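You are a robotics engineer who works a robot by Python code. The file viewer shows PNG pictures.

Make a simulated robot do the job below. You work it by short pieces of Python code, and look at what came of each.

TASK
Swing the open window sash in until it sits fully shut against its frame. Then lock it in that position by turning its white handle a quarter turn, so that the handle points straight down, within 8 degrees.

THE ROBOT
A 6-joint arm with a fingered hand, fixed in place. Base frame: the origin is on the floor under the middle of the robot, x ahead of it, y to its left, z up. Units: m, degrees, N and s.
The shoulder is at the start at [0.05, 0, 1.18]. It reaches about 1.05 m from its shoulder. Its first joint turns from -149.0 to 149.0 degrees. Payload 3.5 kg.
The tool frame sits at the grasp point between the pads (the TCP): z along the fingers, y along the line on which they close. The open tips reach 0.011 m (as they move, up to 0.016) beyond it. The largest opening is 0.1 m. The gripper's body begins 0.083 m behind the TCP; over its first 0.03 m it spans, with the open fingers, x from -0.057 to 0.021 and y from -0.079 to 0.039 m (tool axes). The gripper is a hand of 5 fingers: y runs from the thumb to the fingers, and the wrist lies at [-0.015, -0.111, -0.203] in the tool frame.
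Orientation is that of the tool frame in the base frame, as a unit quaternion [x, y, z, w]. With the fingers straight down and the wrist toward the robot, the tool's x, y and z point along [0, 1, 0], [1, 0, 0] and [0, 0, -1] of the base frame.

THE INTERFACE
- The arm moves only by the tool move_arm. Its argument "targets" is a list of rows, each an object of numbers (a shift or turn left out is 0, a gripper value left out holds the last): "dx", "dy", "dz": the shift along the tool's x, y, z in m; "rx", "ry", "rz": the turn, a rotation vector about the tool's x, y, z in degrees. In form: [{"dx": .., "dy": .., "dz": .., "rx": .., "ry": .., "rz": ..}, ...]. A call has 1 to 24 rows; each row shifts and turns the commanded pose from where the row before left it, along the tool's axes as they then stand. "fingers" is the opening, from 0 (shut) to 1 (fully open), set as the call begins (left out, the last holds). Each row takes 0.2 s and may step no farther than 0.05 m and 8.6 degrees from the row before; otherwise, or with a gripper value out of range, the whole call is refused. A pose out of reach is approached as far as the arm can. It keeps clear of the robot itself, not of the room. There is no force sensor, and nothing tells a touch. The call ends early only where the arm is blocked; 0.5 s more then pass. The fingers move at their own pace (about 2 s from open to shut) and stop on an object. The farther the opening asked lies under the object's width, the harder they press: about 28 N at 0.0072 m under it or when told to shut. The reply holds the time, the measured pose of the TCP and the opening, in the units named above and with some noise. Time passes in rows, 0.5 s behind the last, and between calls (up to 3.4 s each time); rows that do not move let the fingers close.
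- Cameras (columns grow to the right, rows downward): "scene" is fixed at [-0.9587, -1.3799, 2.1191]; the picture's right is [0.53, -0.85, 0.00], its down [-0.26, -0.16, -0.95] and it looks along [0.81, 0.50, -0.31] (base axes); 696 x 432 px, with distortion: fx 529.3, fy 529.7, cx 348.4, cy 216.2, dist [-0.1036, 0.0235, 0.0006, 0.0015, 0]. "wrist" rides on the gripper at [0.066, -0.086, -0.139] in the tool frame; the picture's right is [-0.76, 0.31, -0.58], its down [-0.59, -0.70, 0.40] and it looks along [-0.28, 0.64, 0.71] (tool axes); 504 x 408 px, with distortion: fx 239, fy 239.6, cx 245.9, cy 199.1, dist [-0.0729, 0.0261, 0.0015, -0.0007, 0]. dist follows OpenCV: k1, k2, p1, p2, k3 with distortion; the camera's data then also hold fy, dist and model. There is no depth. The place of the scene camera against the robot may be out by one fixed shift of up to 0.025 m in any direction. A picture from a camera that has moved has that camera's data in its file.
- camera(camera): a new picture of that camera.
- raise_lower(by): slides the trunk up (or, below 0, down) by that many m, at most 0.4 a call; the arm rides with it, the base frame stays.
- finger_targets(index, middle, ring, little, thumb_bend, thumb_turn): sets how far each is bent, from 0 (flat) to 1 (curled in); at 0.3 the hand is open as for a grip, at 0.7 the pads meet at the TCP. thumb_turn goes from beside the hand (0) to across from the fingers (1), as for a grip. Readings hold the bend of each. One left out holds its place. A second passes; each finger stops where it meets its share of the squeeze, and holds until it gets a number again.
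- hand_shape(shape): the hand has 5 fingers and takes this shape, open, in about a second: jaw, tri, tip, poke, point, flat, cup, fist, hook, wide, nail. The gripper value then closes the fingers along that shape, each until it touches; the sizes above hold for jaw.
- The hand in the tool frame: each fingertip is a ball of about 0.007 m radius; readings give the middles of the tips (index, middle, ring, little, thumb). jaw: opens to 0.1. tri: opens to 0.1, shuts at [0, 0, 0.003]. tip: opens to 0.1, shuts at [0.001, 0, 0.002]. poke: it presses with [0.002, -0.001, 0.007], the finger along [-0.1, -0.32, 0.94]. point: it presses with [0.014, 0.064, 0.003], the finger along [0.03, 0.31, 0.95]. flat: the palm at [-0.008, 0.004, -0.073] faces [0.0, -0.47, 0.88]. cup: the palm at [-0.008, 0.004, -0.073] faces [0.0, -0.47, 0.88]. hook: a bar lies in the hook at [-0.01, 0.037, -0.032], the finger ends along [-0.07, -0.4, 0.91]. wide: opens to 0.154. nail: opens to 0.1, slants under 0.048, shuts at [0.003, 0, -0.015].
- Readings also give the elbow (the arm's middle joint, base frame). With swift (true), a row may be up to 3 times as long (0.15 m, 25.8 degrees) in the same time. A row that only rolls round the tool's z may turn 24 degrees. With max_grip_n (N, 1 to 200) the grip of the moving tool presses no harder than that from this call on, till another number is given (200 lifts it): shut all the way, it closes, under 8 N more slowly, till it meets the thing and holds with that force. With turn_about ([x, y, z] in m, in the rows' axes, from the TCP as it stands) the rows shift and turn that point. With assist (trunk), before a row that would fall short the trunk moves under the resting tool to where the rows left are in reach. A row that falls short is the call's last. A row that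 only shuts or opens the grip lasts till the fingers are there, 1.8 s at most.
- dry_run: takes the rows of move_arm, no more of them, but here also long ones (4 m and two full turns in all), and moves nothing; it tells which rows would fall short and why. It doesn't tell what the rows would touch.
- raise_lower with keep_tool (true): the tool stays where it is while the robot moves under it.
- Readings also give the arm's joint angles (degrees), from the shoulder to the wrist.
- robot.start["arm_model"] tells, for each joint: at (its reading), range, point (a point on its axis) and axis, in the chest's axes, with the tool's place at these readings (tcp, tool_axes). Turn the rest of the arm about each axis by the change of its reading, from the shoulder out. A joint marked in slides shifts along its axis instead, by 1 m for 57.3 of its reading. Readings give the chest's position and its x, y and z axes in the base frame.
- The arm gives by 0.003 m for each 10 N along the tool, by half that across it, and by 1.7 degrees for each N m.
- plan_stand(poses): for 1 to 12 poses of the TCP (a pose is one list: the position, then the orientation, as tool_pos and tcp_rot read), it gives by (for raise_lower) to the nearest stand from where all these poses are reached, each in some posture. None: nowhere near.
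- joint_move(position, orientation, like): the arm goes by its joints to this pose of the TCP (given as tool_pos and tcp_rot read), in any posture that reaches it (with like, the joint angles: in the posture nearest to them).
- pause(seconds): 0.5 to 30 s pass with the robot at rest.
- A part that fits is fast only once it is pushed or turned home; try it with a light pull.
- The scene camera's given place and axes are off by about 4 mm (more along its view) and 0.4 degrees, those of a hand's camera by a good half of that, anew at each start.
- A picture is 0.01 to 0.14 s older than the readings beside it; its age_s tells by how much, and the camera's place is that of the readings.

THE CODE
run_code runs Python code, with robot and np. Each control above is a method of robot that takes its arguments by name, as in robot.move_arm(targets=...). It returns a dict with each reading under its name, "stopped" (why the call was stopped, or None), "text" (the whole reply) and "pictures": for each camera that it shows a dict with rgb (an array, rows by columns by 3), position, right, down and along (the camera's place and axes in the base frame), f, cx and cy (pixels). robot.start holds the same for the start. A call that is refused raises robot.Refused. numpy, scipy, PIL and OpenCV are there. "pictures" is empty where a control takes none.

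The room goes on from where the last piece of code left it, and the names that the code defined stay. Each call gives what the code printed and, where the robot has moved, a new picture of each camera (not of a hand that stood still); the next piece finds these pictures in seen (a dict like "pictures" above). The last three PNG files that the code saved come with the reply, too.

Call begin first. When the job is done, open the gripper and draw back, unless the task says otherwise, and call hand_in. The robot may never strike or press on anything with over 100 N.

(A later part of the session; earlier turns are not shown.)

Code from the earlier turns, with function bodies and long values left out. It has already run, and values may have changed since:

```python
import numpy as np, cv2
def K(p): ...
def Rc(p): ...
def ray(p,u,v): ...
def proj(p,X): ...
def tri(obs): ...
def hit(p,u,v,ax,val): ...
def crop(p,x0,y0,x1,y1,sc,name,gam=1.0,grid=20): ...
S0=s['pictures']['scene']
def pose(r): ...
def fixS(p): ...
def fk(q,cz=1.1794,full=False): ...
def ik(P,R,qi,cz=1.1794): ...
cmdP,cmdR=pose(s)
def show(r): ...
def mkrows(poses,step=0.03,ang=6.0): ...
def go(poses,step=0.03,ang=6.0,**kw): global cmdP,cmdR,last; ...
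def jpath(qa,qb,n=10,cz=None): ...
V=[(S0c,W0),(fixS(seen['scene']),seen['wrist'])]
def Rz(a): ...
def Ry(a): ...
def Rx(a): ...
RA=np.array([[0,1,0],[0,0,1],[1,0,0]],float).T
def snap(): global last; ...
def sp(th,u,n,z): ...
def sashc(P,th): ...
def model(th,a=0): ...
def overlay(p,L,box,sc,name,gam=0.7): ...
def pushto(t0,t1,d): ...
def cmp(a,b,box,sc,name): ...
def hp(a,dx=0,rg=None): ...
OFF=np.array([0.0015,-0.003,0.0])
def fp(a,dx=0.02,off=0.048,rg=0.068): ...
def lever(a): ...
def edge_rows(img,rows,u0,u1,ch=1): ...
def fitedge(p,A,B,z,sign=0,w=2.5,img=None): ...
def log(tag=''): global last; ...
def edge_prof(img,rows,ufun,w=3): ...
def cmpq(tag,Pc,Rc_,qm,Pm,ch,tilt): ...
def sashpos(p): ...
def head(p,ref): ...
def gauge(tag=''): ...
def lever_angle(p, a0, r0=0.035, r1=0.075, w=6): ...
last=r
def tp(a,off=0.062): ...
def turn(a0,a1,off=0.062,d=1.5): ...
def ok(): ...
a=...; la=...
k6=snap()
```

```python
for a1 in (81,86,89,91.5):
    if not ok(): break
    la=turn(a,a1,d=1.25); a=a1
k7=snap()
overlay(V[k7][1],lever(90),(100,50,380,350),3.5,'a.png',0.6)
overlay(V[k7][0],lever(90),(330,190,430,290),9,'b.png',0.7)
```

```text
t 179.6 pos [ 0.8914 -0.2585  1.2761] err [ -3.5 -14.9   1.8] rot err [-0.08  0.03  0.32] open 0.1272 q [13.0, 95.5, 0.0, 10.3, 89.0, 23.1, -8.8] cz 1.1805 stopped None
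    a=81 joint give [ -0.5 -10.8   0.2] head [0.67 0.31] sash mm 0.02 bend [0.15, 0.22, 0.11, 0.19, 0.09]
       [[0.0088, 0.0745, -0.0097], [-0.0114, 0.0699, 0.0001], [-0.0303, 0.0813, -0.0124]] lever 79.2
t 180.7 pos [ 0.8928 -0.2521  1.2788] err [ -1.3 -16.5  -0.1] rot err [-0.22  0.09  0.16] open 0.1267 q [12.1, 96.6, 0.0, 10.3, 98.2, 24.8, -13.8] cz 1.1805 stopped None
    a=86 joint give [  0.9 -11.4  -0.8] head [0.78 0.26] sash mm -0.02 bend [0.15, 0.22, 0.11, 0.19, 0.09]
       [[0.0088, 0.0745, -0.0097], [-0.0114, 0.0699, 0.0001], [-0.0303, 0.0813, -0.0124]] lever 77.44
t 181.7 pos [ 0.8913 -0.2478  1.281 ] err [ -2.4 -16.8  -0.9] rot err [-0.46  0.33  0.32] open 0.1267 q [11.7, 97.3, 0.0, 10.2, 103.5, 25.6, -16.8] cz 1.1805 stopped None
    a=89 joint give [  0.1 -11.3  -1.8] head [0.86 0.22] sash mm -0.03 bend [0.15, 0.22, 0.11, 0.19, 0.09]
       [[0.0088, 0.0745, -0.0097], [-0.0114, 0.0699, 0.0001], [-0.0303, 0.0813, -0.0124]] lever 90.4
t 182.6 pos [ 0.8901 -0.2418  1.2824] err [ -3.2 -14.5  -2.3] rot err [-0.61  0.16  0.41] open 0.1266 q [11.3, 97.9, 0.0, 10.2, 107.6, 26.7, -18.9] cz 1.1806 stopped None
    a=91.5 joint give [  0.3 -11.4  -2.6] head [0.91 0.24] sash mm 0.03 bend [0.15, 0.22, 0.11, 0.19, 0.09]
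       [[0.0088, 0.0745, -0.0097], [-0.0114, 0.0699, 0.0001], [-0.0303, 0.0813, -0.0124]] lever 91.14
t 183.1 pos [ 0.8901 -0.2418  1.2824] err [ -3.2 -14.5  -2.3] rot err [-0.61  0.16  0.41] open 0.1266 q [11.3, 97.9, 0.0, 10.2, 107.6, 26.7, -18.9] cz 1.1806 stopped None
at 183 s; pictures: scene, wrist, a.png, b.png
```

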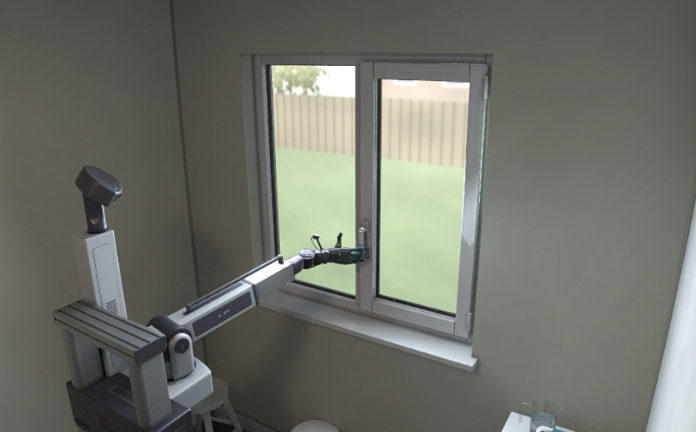

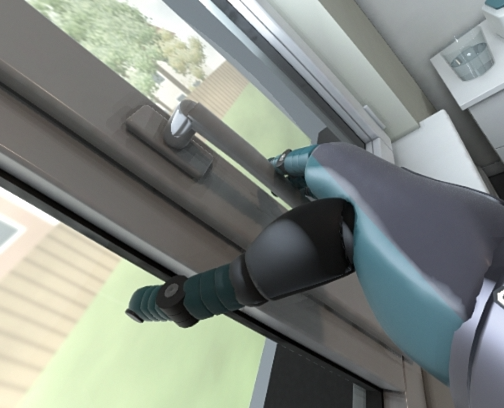

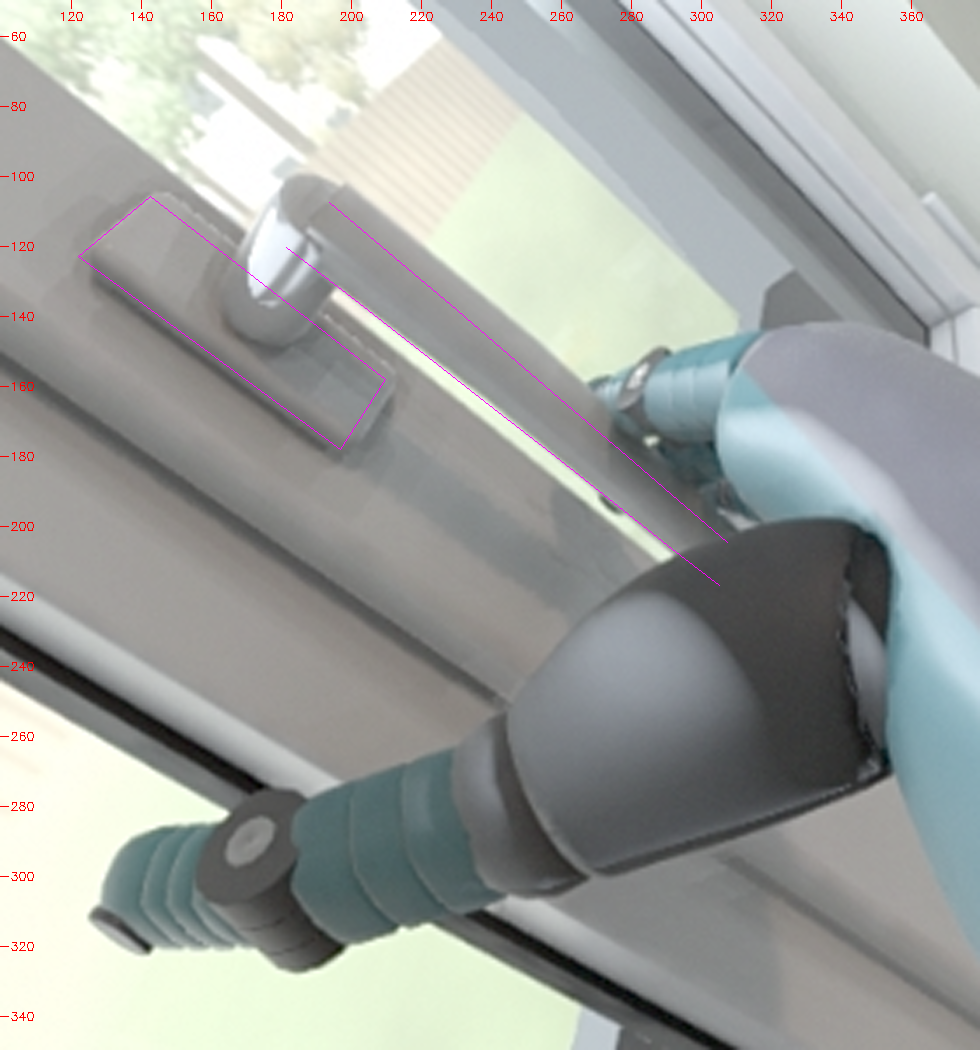

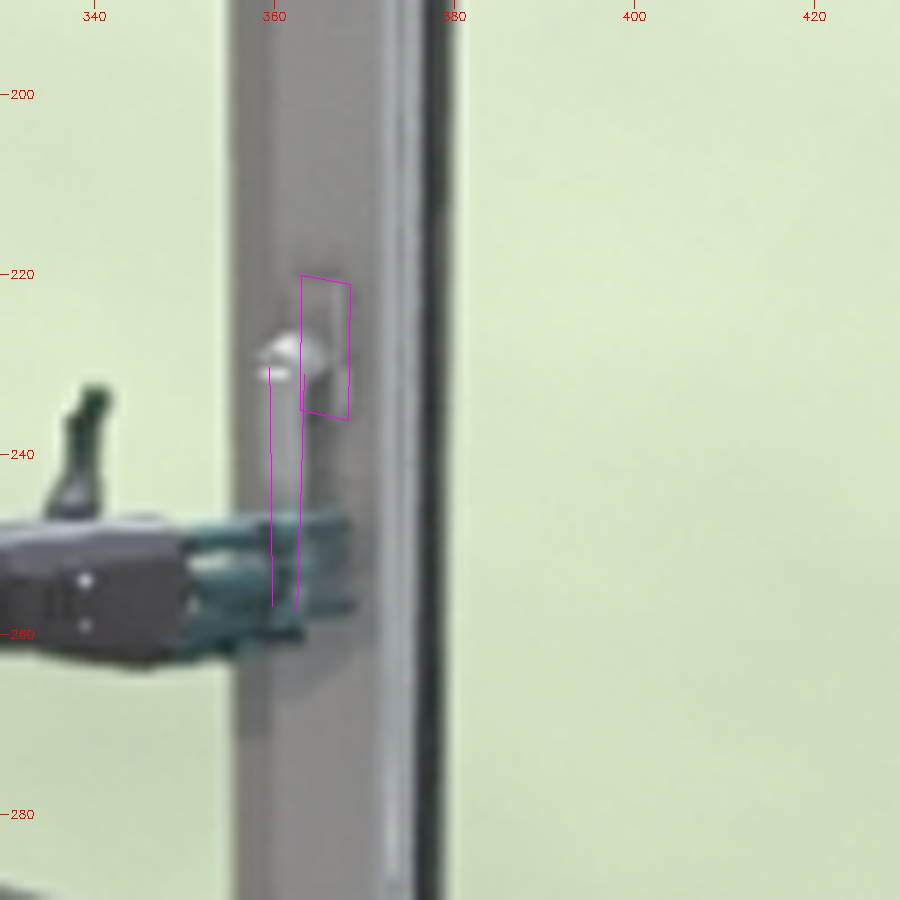

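```python
go([fp(90,0.02,0.022,0.085)],step=0.004); print(last['bend'],last['fingertips'])
go([fp(90,-0.08,0.022,0.085)],step=0.012)
m1=snap()
r=robot.hand_shape(shape='jaw'); robot.move_arm(targets=[dict(dx=0)]*4,fingers=1.0)
go([(np.array([0.77,-0.36,1.30]),Rx(90)@RA)],step=0.02)
m2=snap(); print('sash mm',sashpos(V[m2][0]))
overlay(V[m1][1],lever(90),(40,100,380,380),3,'a.png',0.6)
overlay(V[m2][1],lever(90),(0,120,340,408),3,'b.png',0.6)
```

```text
t 185.7 pos [ 0.8913 -0.27    1.2804] err [-0.2 -0.5 -2.6] rot err [0.24 0.   0.24] open 0.1099 q [14.1, 97.5, 0.0, 10.5, 107.4, 23.9, -18.7] cz 1.1807 stopped None
[0.28, 0.25, 0.11, 0.19, 0.07, 0.76] [[0.0084, 0.0579, -0.0012], [-0.0107, 0.066, 0.0021], [-0.0303, 0.0813, -0.0124], [-0.0469, 0.061, -0.0264], [0.0426, -0.0615, -0.0045]]
t 188.2 pos [ 0.793  -0.2692  1.2823] err [ 1.5  0.3 -0.7] rot err [ 0.08 -0.16  0.24] open 0.1099 q [16.5, 98.8, 0.0, 5.2, 112.5, 22.1, -23.8] cz 1.1807 stopped None
t 188.7 pos [ 0.7931 -0.2692  1.2823] err [ 1.6  0.3 -0.7] rot err [ 0.08 -0.16  0.24] open 0.1099 q [16.5, 98.8, 0.0, 5.2, 112.5, 22.1, -23.8] cz 1.1807 stopped None
t 191.9 pos [ 0.7701 -0.361   1.2986] err [ 0.1 -1.  -1.4] rot err [ 0.24 -0.16  0.24] open 0.0993 q [25.8, 100.3, 0.0, 6.0, 132.9, 15.0, -43.7] cz 1.1807 stopped None
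t 192.4 pos [ 0.7701 -0.361   1.2988] err [ 0.1 -1.  -1.2] rot err [ 0.24 -0.16  0.24] open 0.0993 q [25.8, 100.3, 0.0, 6.0, 132.6, 15.1, -43.4] cz 1.1807 stopped None
sash mm -0.03
at 192 s; pictures: scene, wrist, a.png, b.png
```

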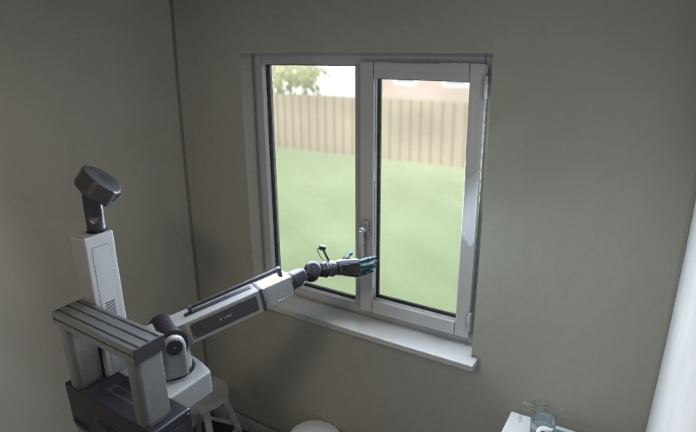

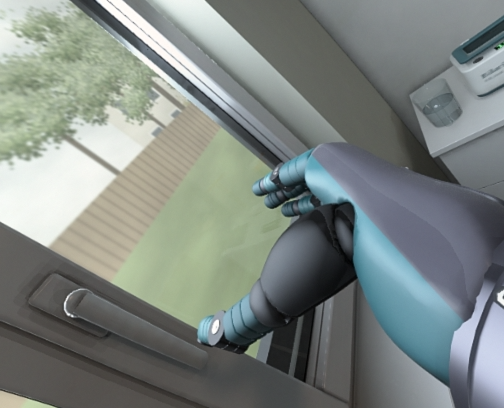

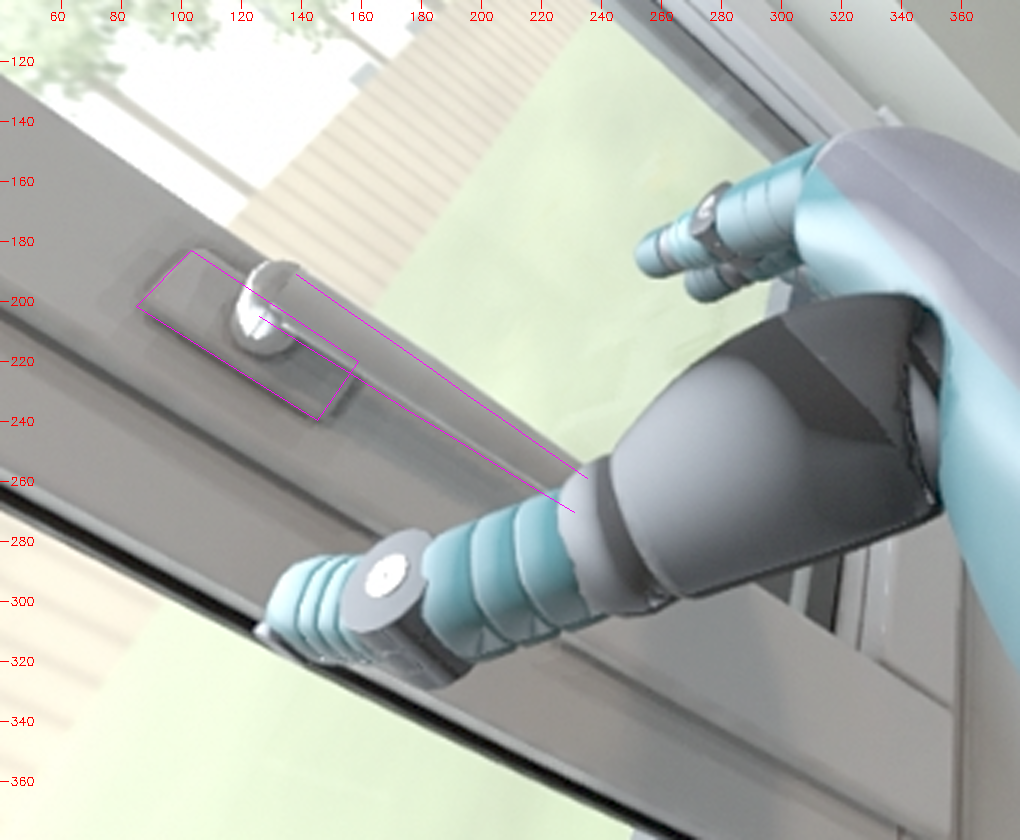

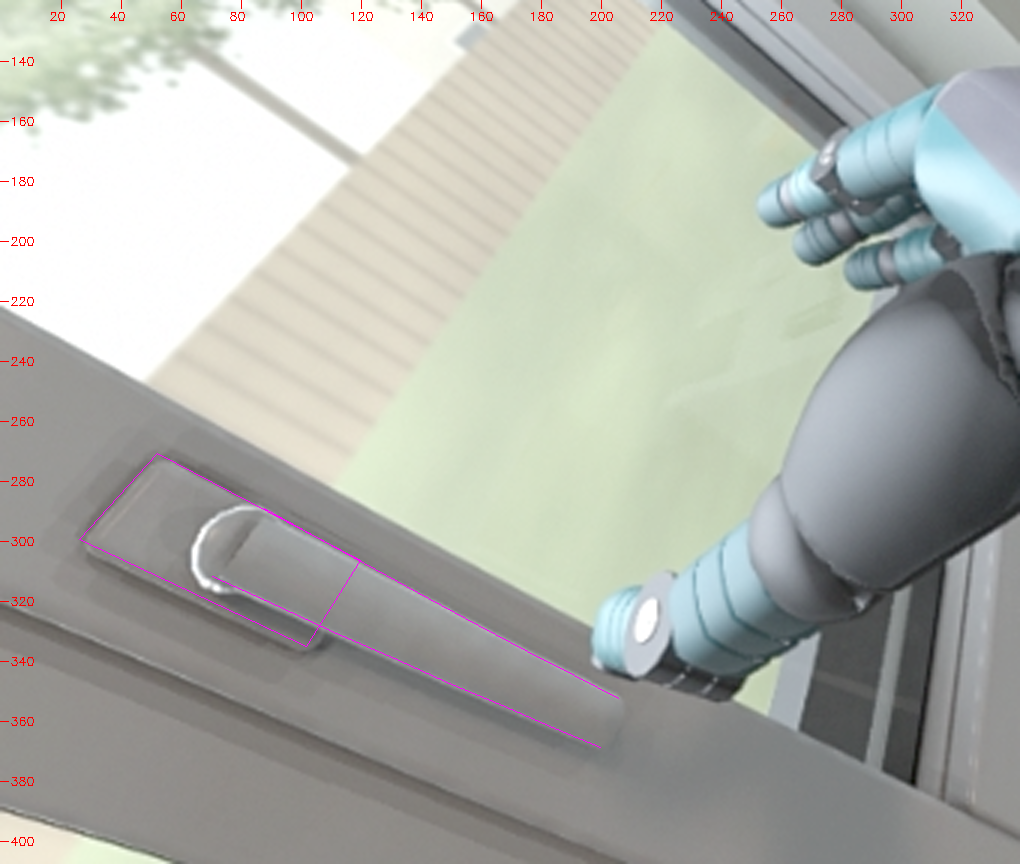

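```python
Wm=V[m2][1]
h=hit(Wm,78,302.5,0,0.8696); tp_=hit(Wm,203.5,361.5,0,0.8735); print(h,tp_,'deg from straight down',np.degrees(np.arctan2(tp_[1]-h[1],h[2]-tp_[2])))
go([(np.array([0.72,-0.27,1.22]),Rx(90)@RA)],step=0.02)
robot.pause(seconds=2.0)
m3=snap(); print('sash mm',sashpos(V[m3][0]))
crop(V[m3][0],330,190,430,290,9,'a.png',0.7,10)
cmp(S0,V[m3][0],(0,0,696,432),1.8,'b.png')
```

```text
[ 0.8696 -0.2924  1.3676] [ 0.8735 -0.294   1.2446] deg from straight down -0.7646222616906398
t 194.4 pos [ 0.719  -0.2727  1.2183] err [-1.  -2.7 -1.7] rot err [-0.16 -0.   -0.  ] open 0.0993 q [19.2, 92.6, 0.0, 0.8, 98.1, 18.0, -8.6] cz 1.1807 stopped None
t 196.9 pos [ 0.7189 -0.2728  1.2185] err [-1.1 -2.8 -1.5] rot err [-0.08  0.    0.08] open 0.0993 q [19.2, 92.6, 0.0, 0.8, 98.3, 17.9, -8.8] cz 1.1807 stopped None
sash mm -0.03
at 197 s; pictures: scene, wrist, a.png, b.png
```

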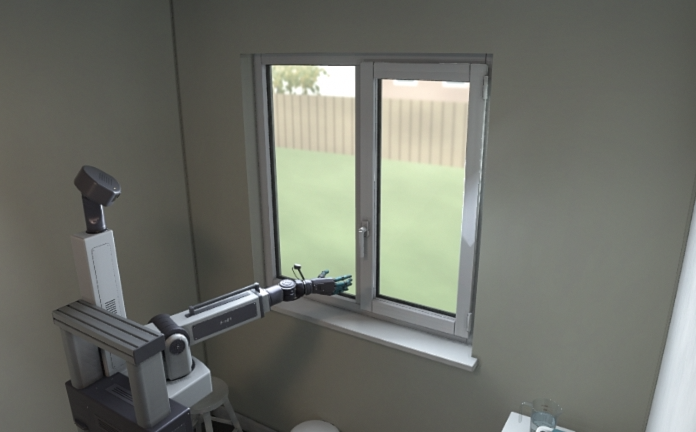

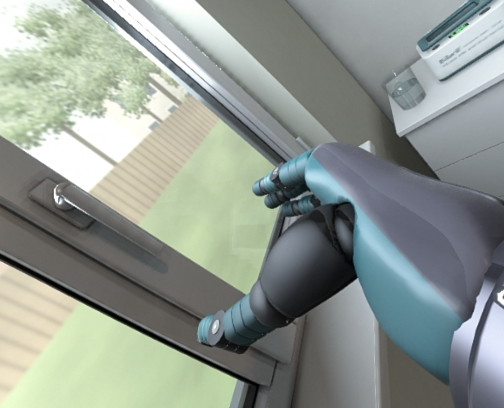

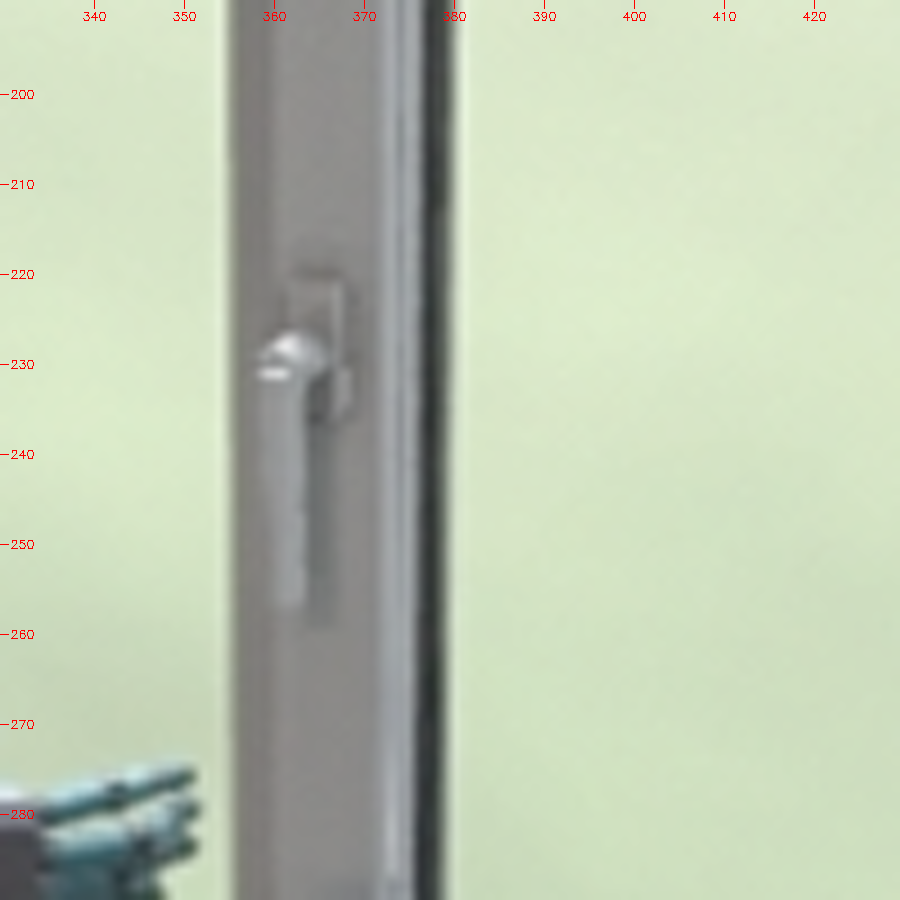

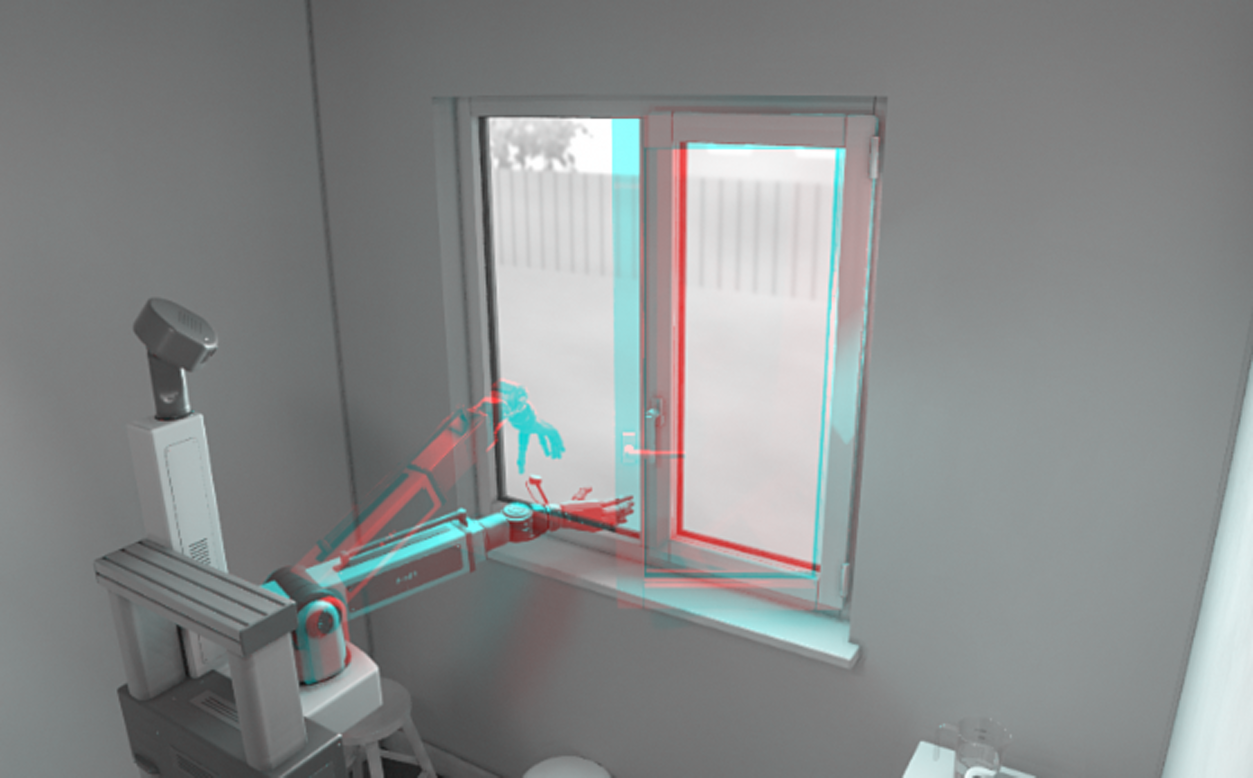

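Request:
hand_in()

```text
Handed in.
```

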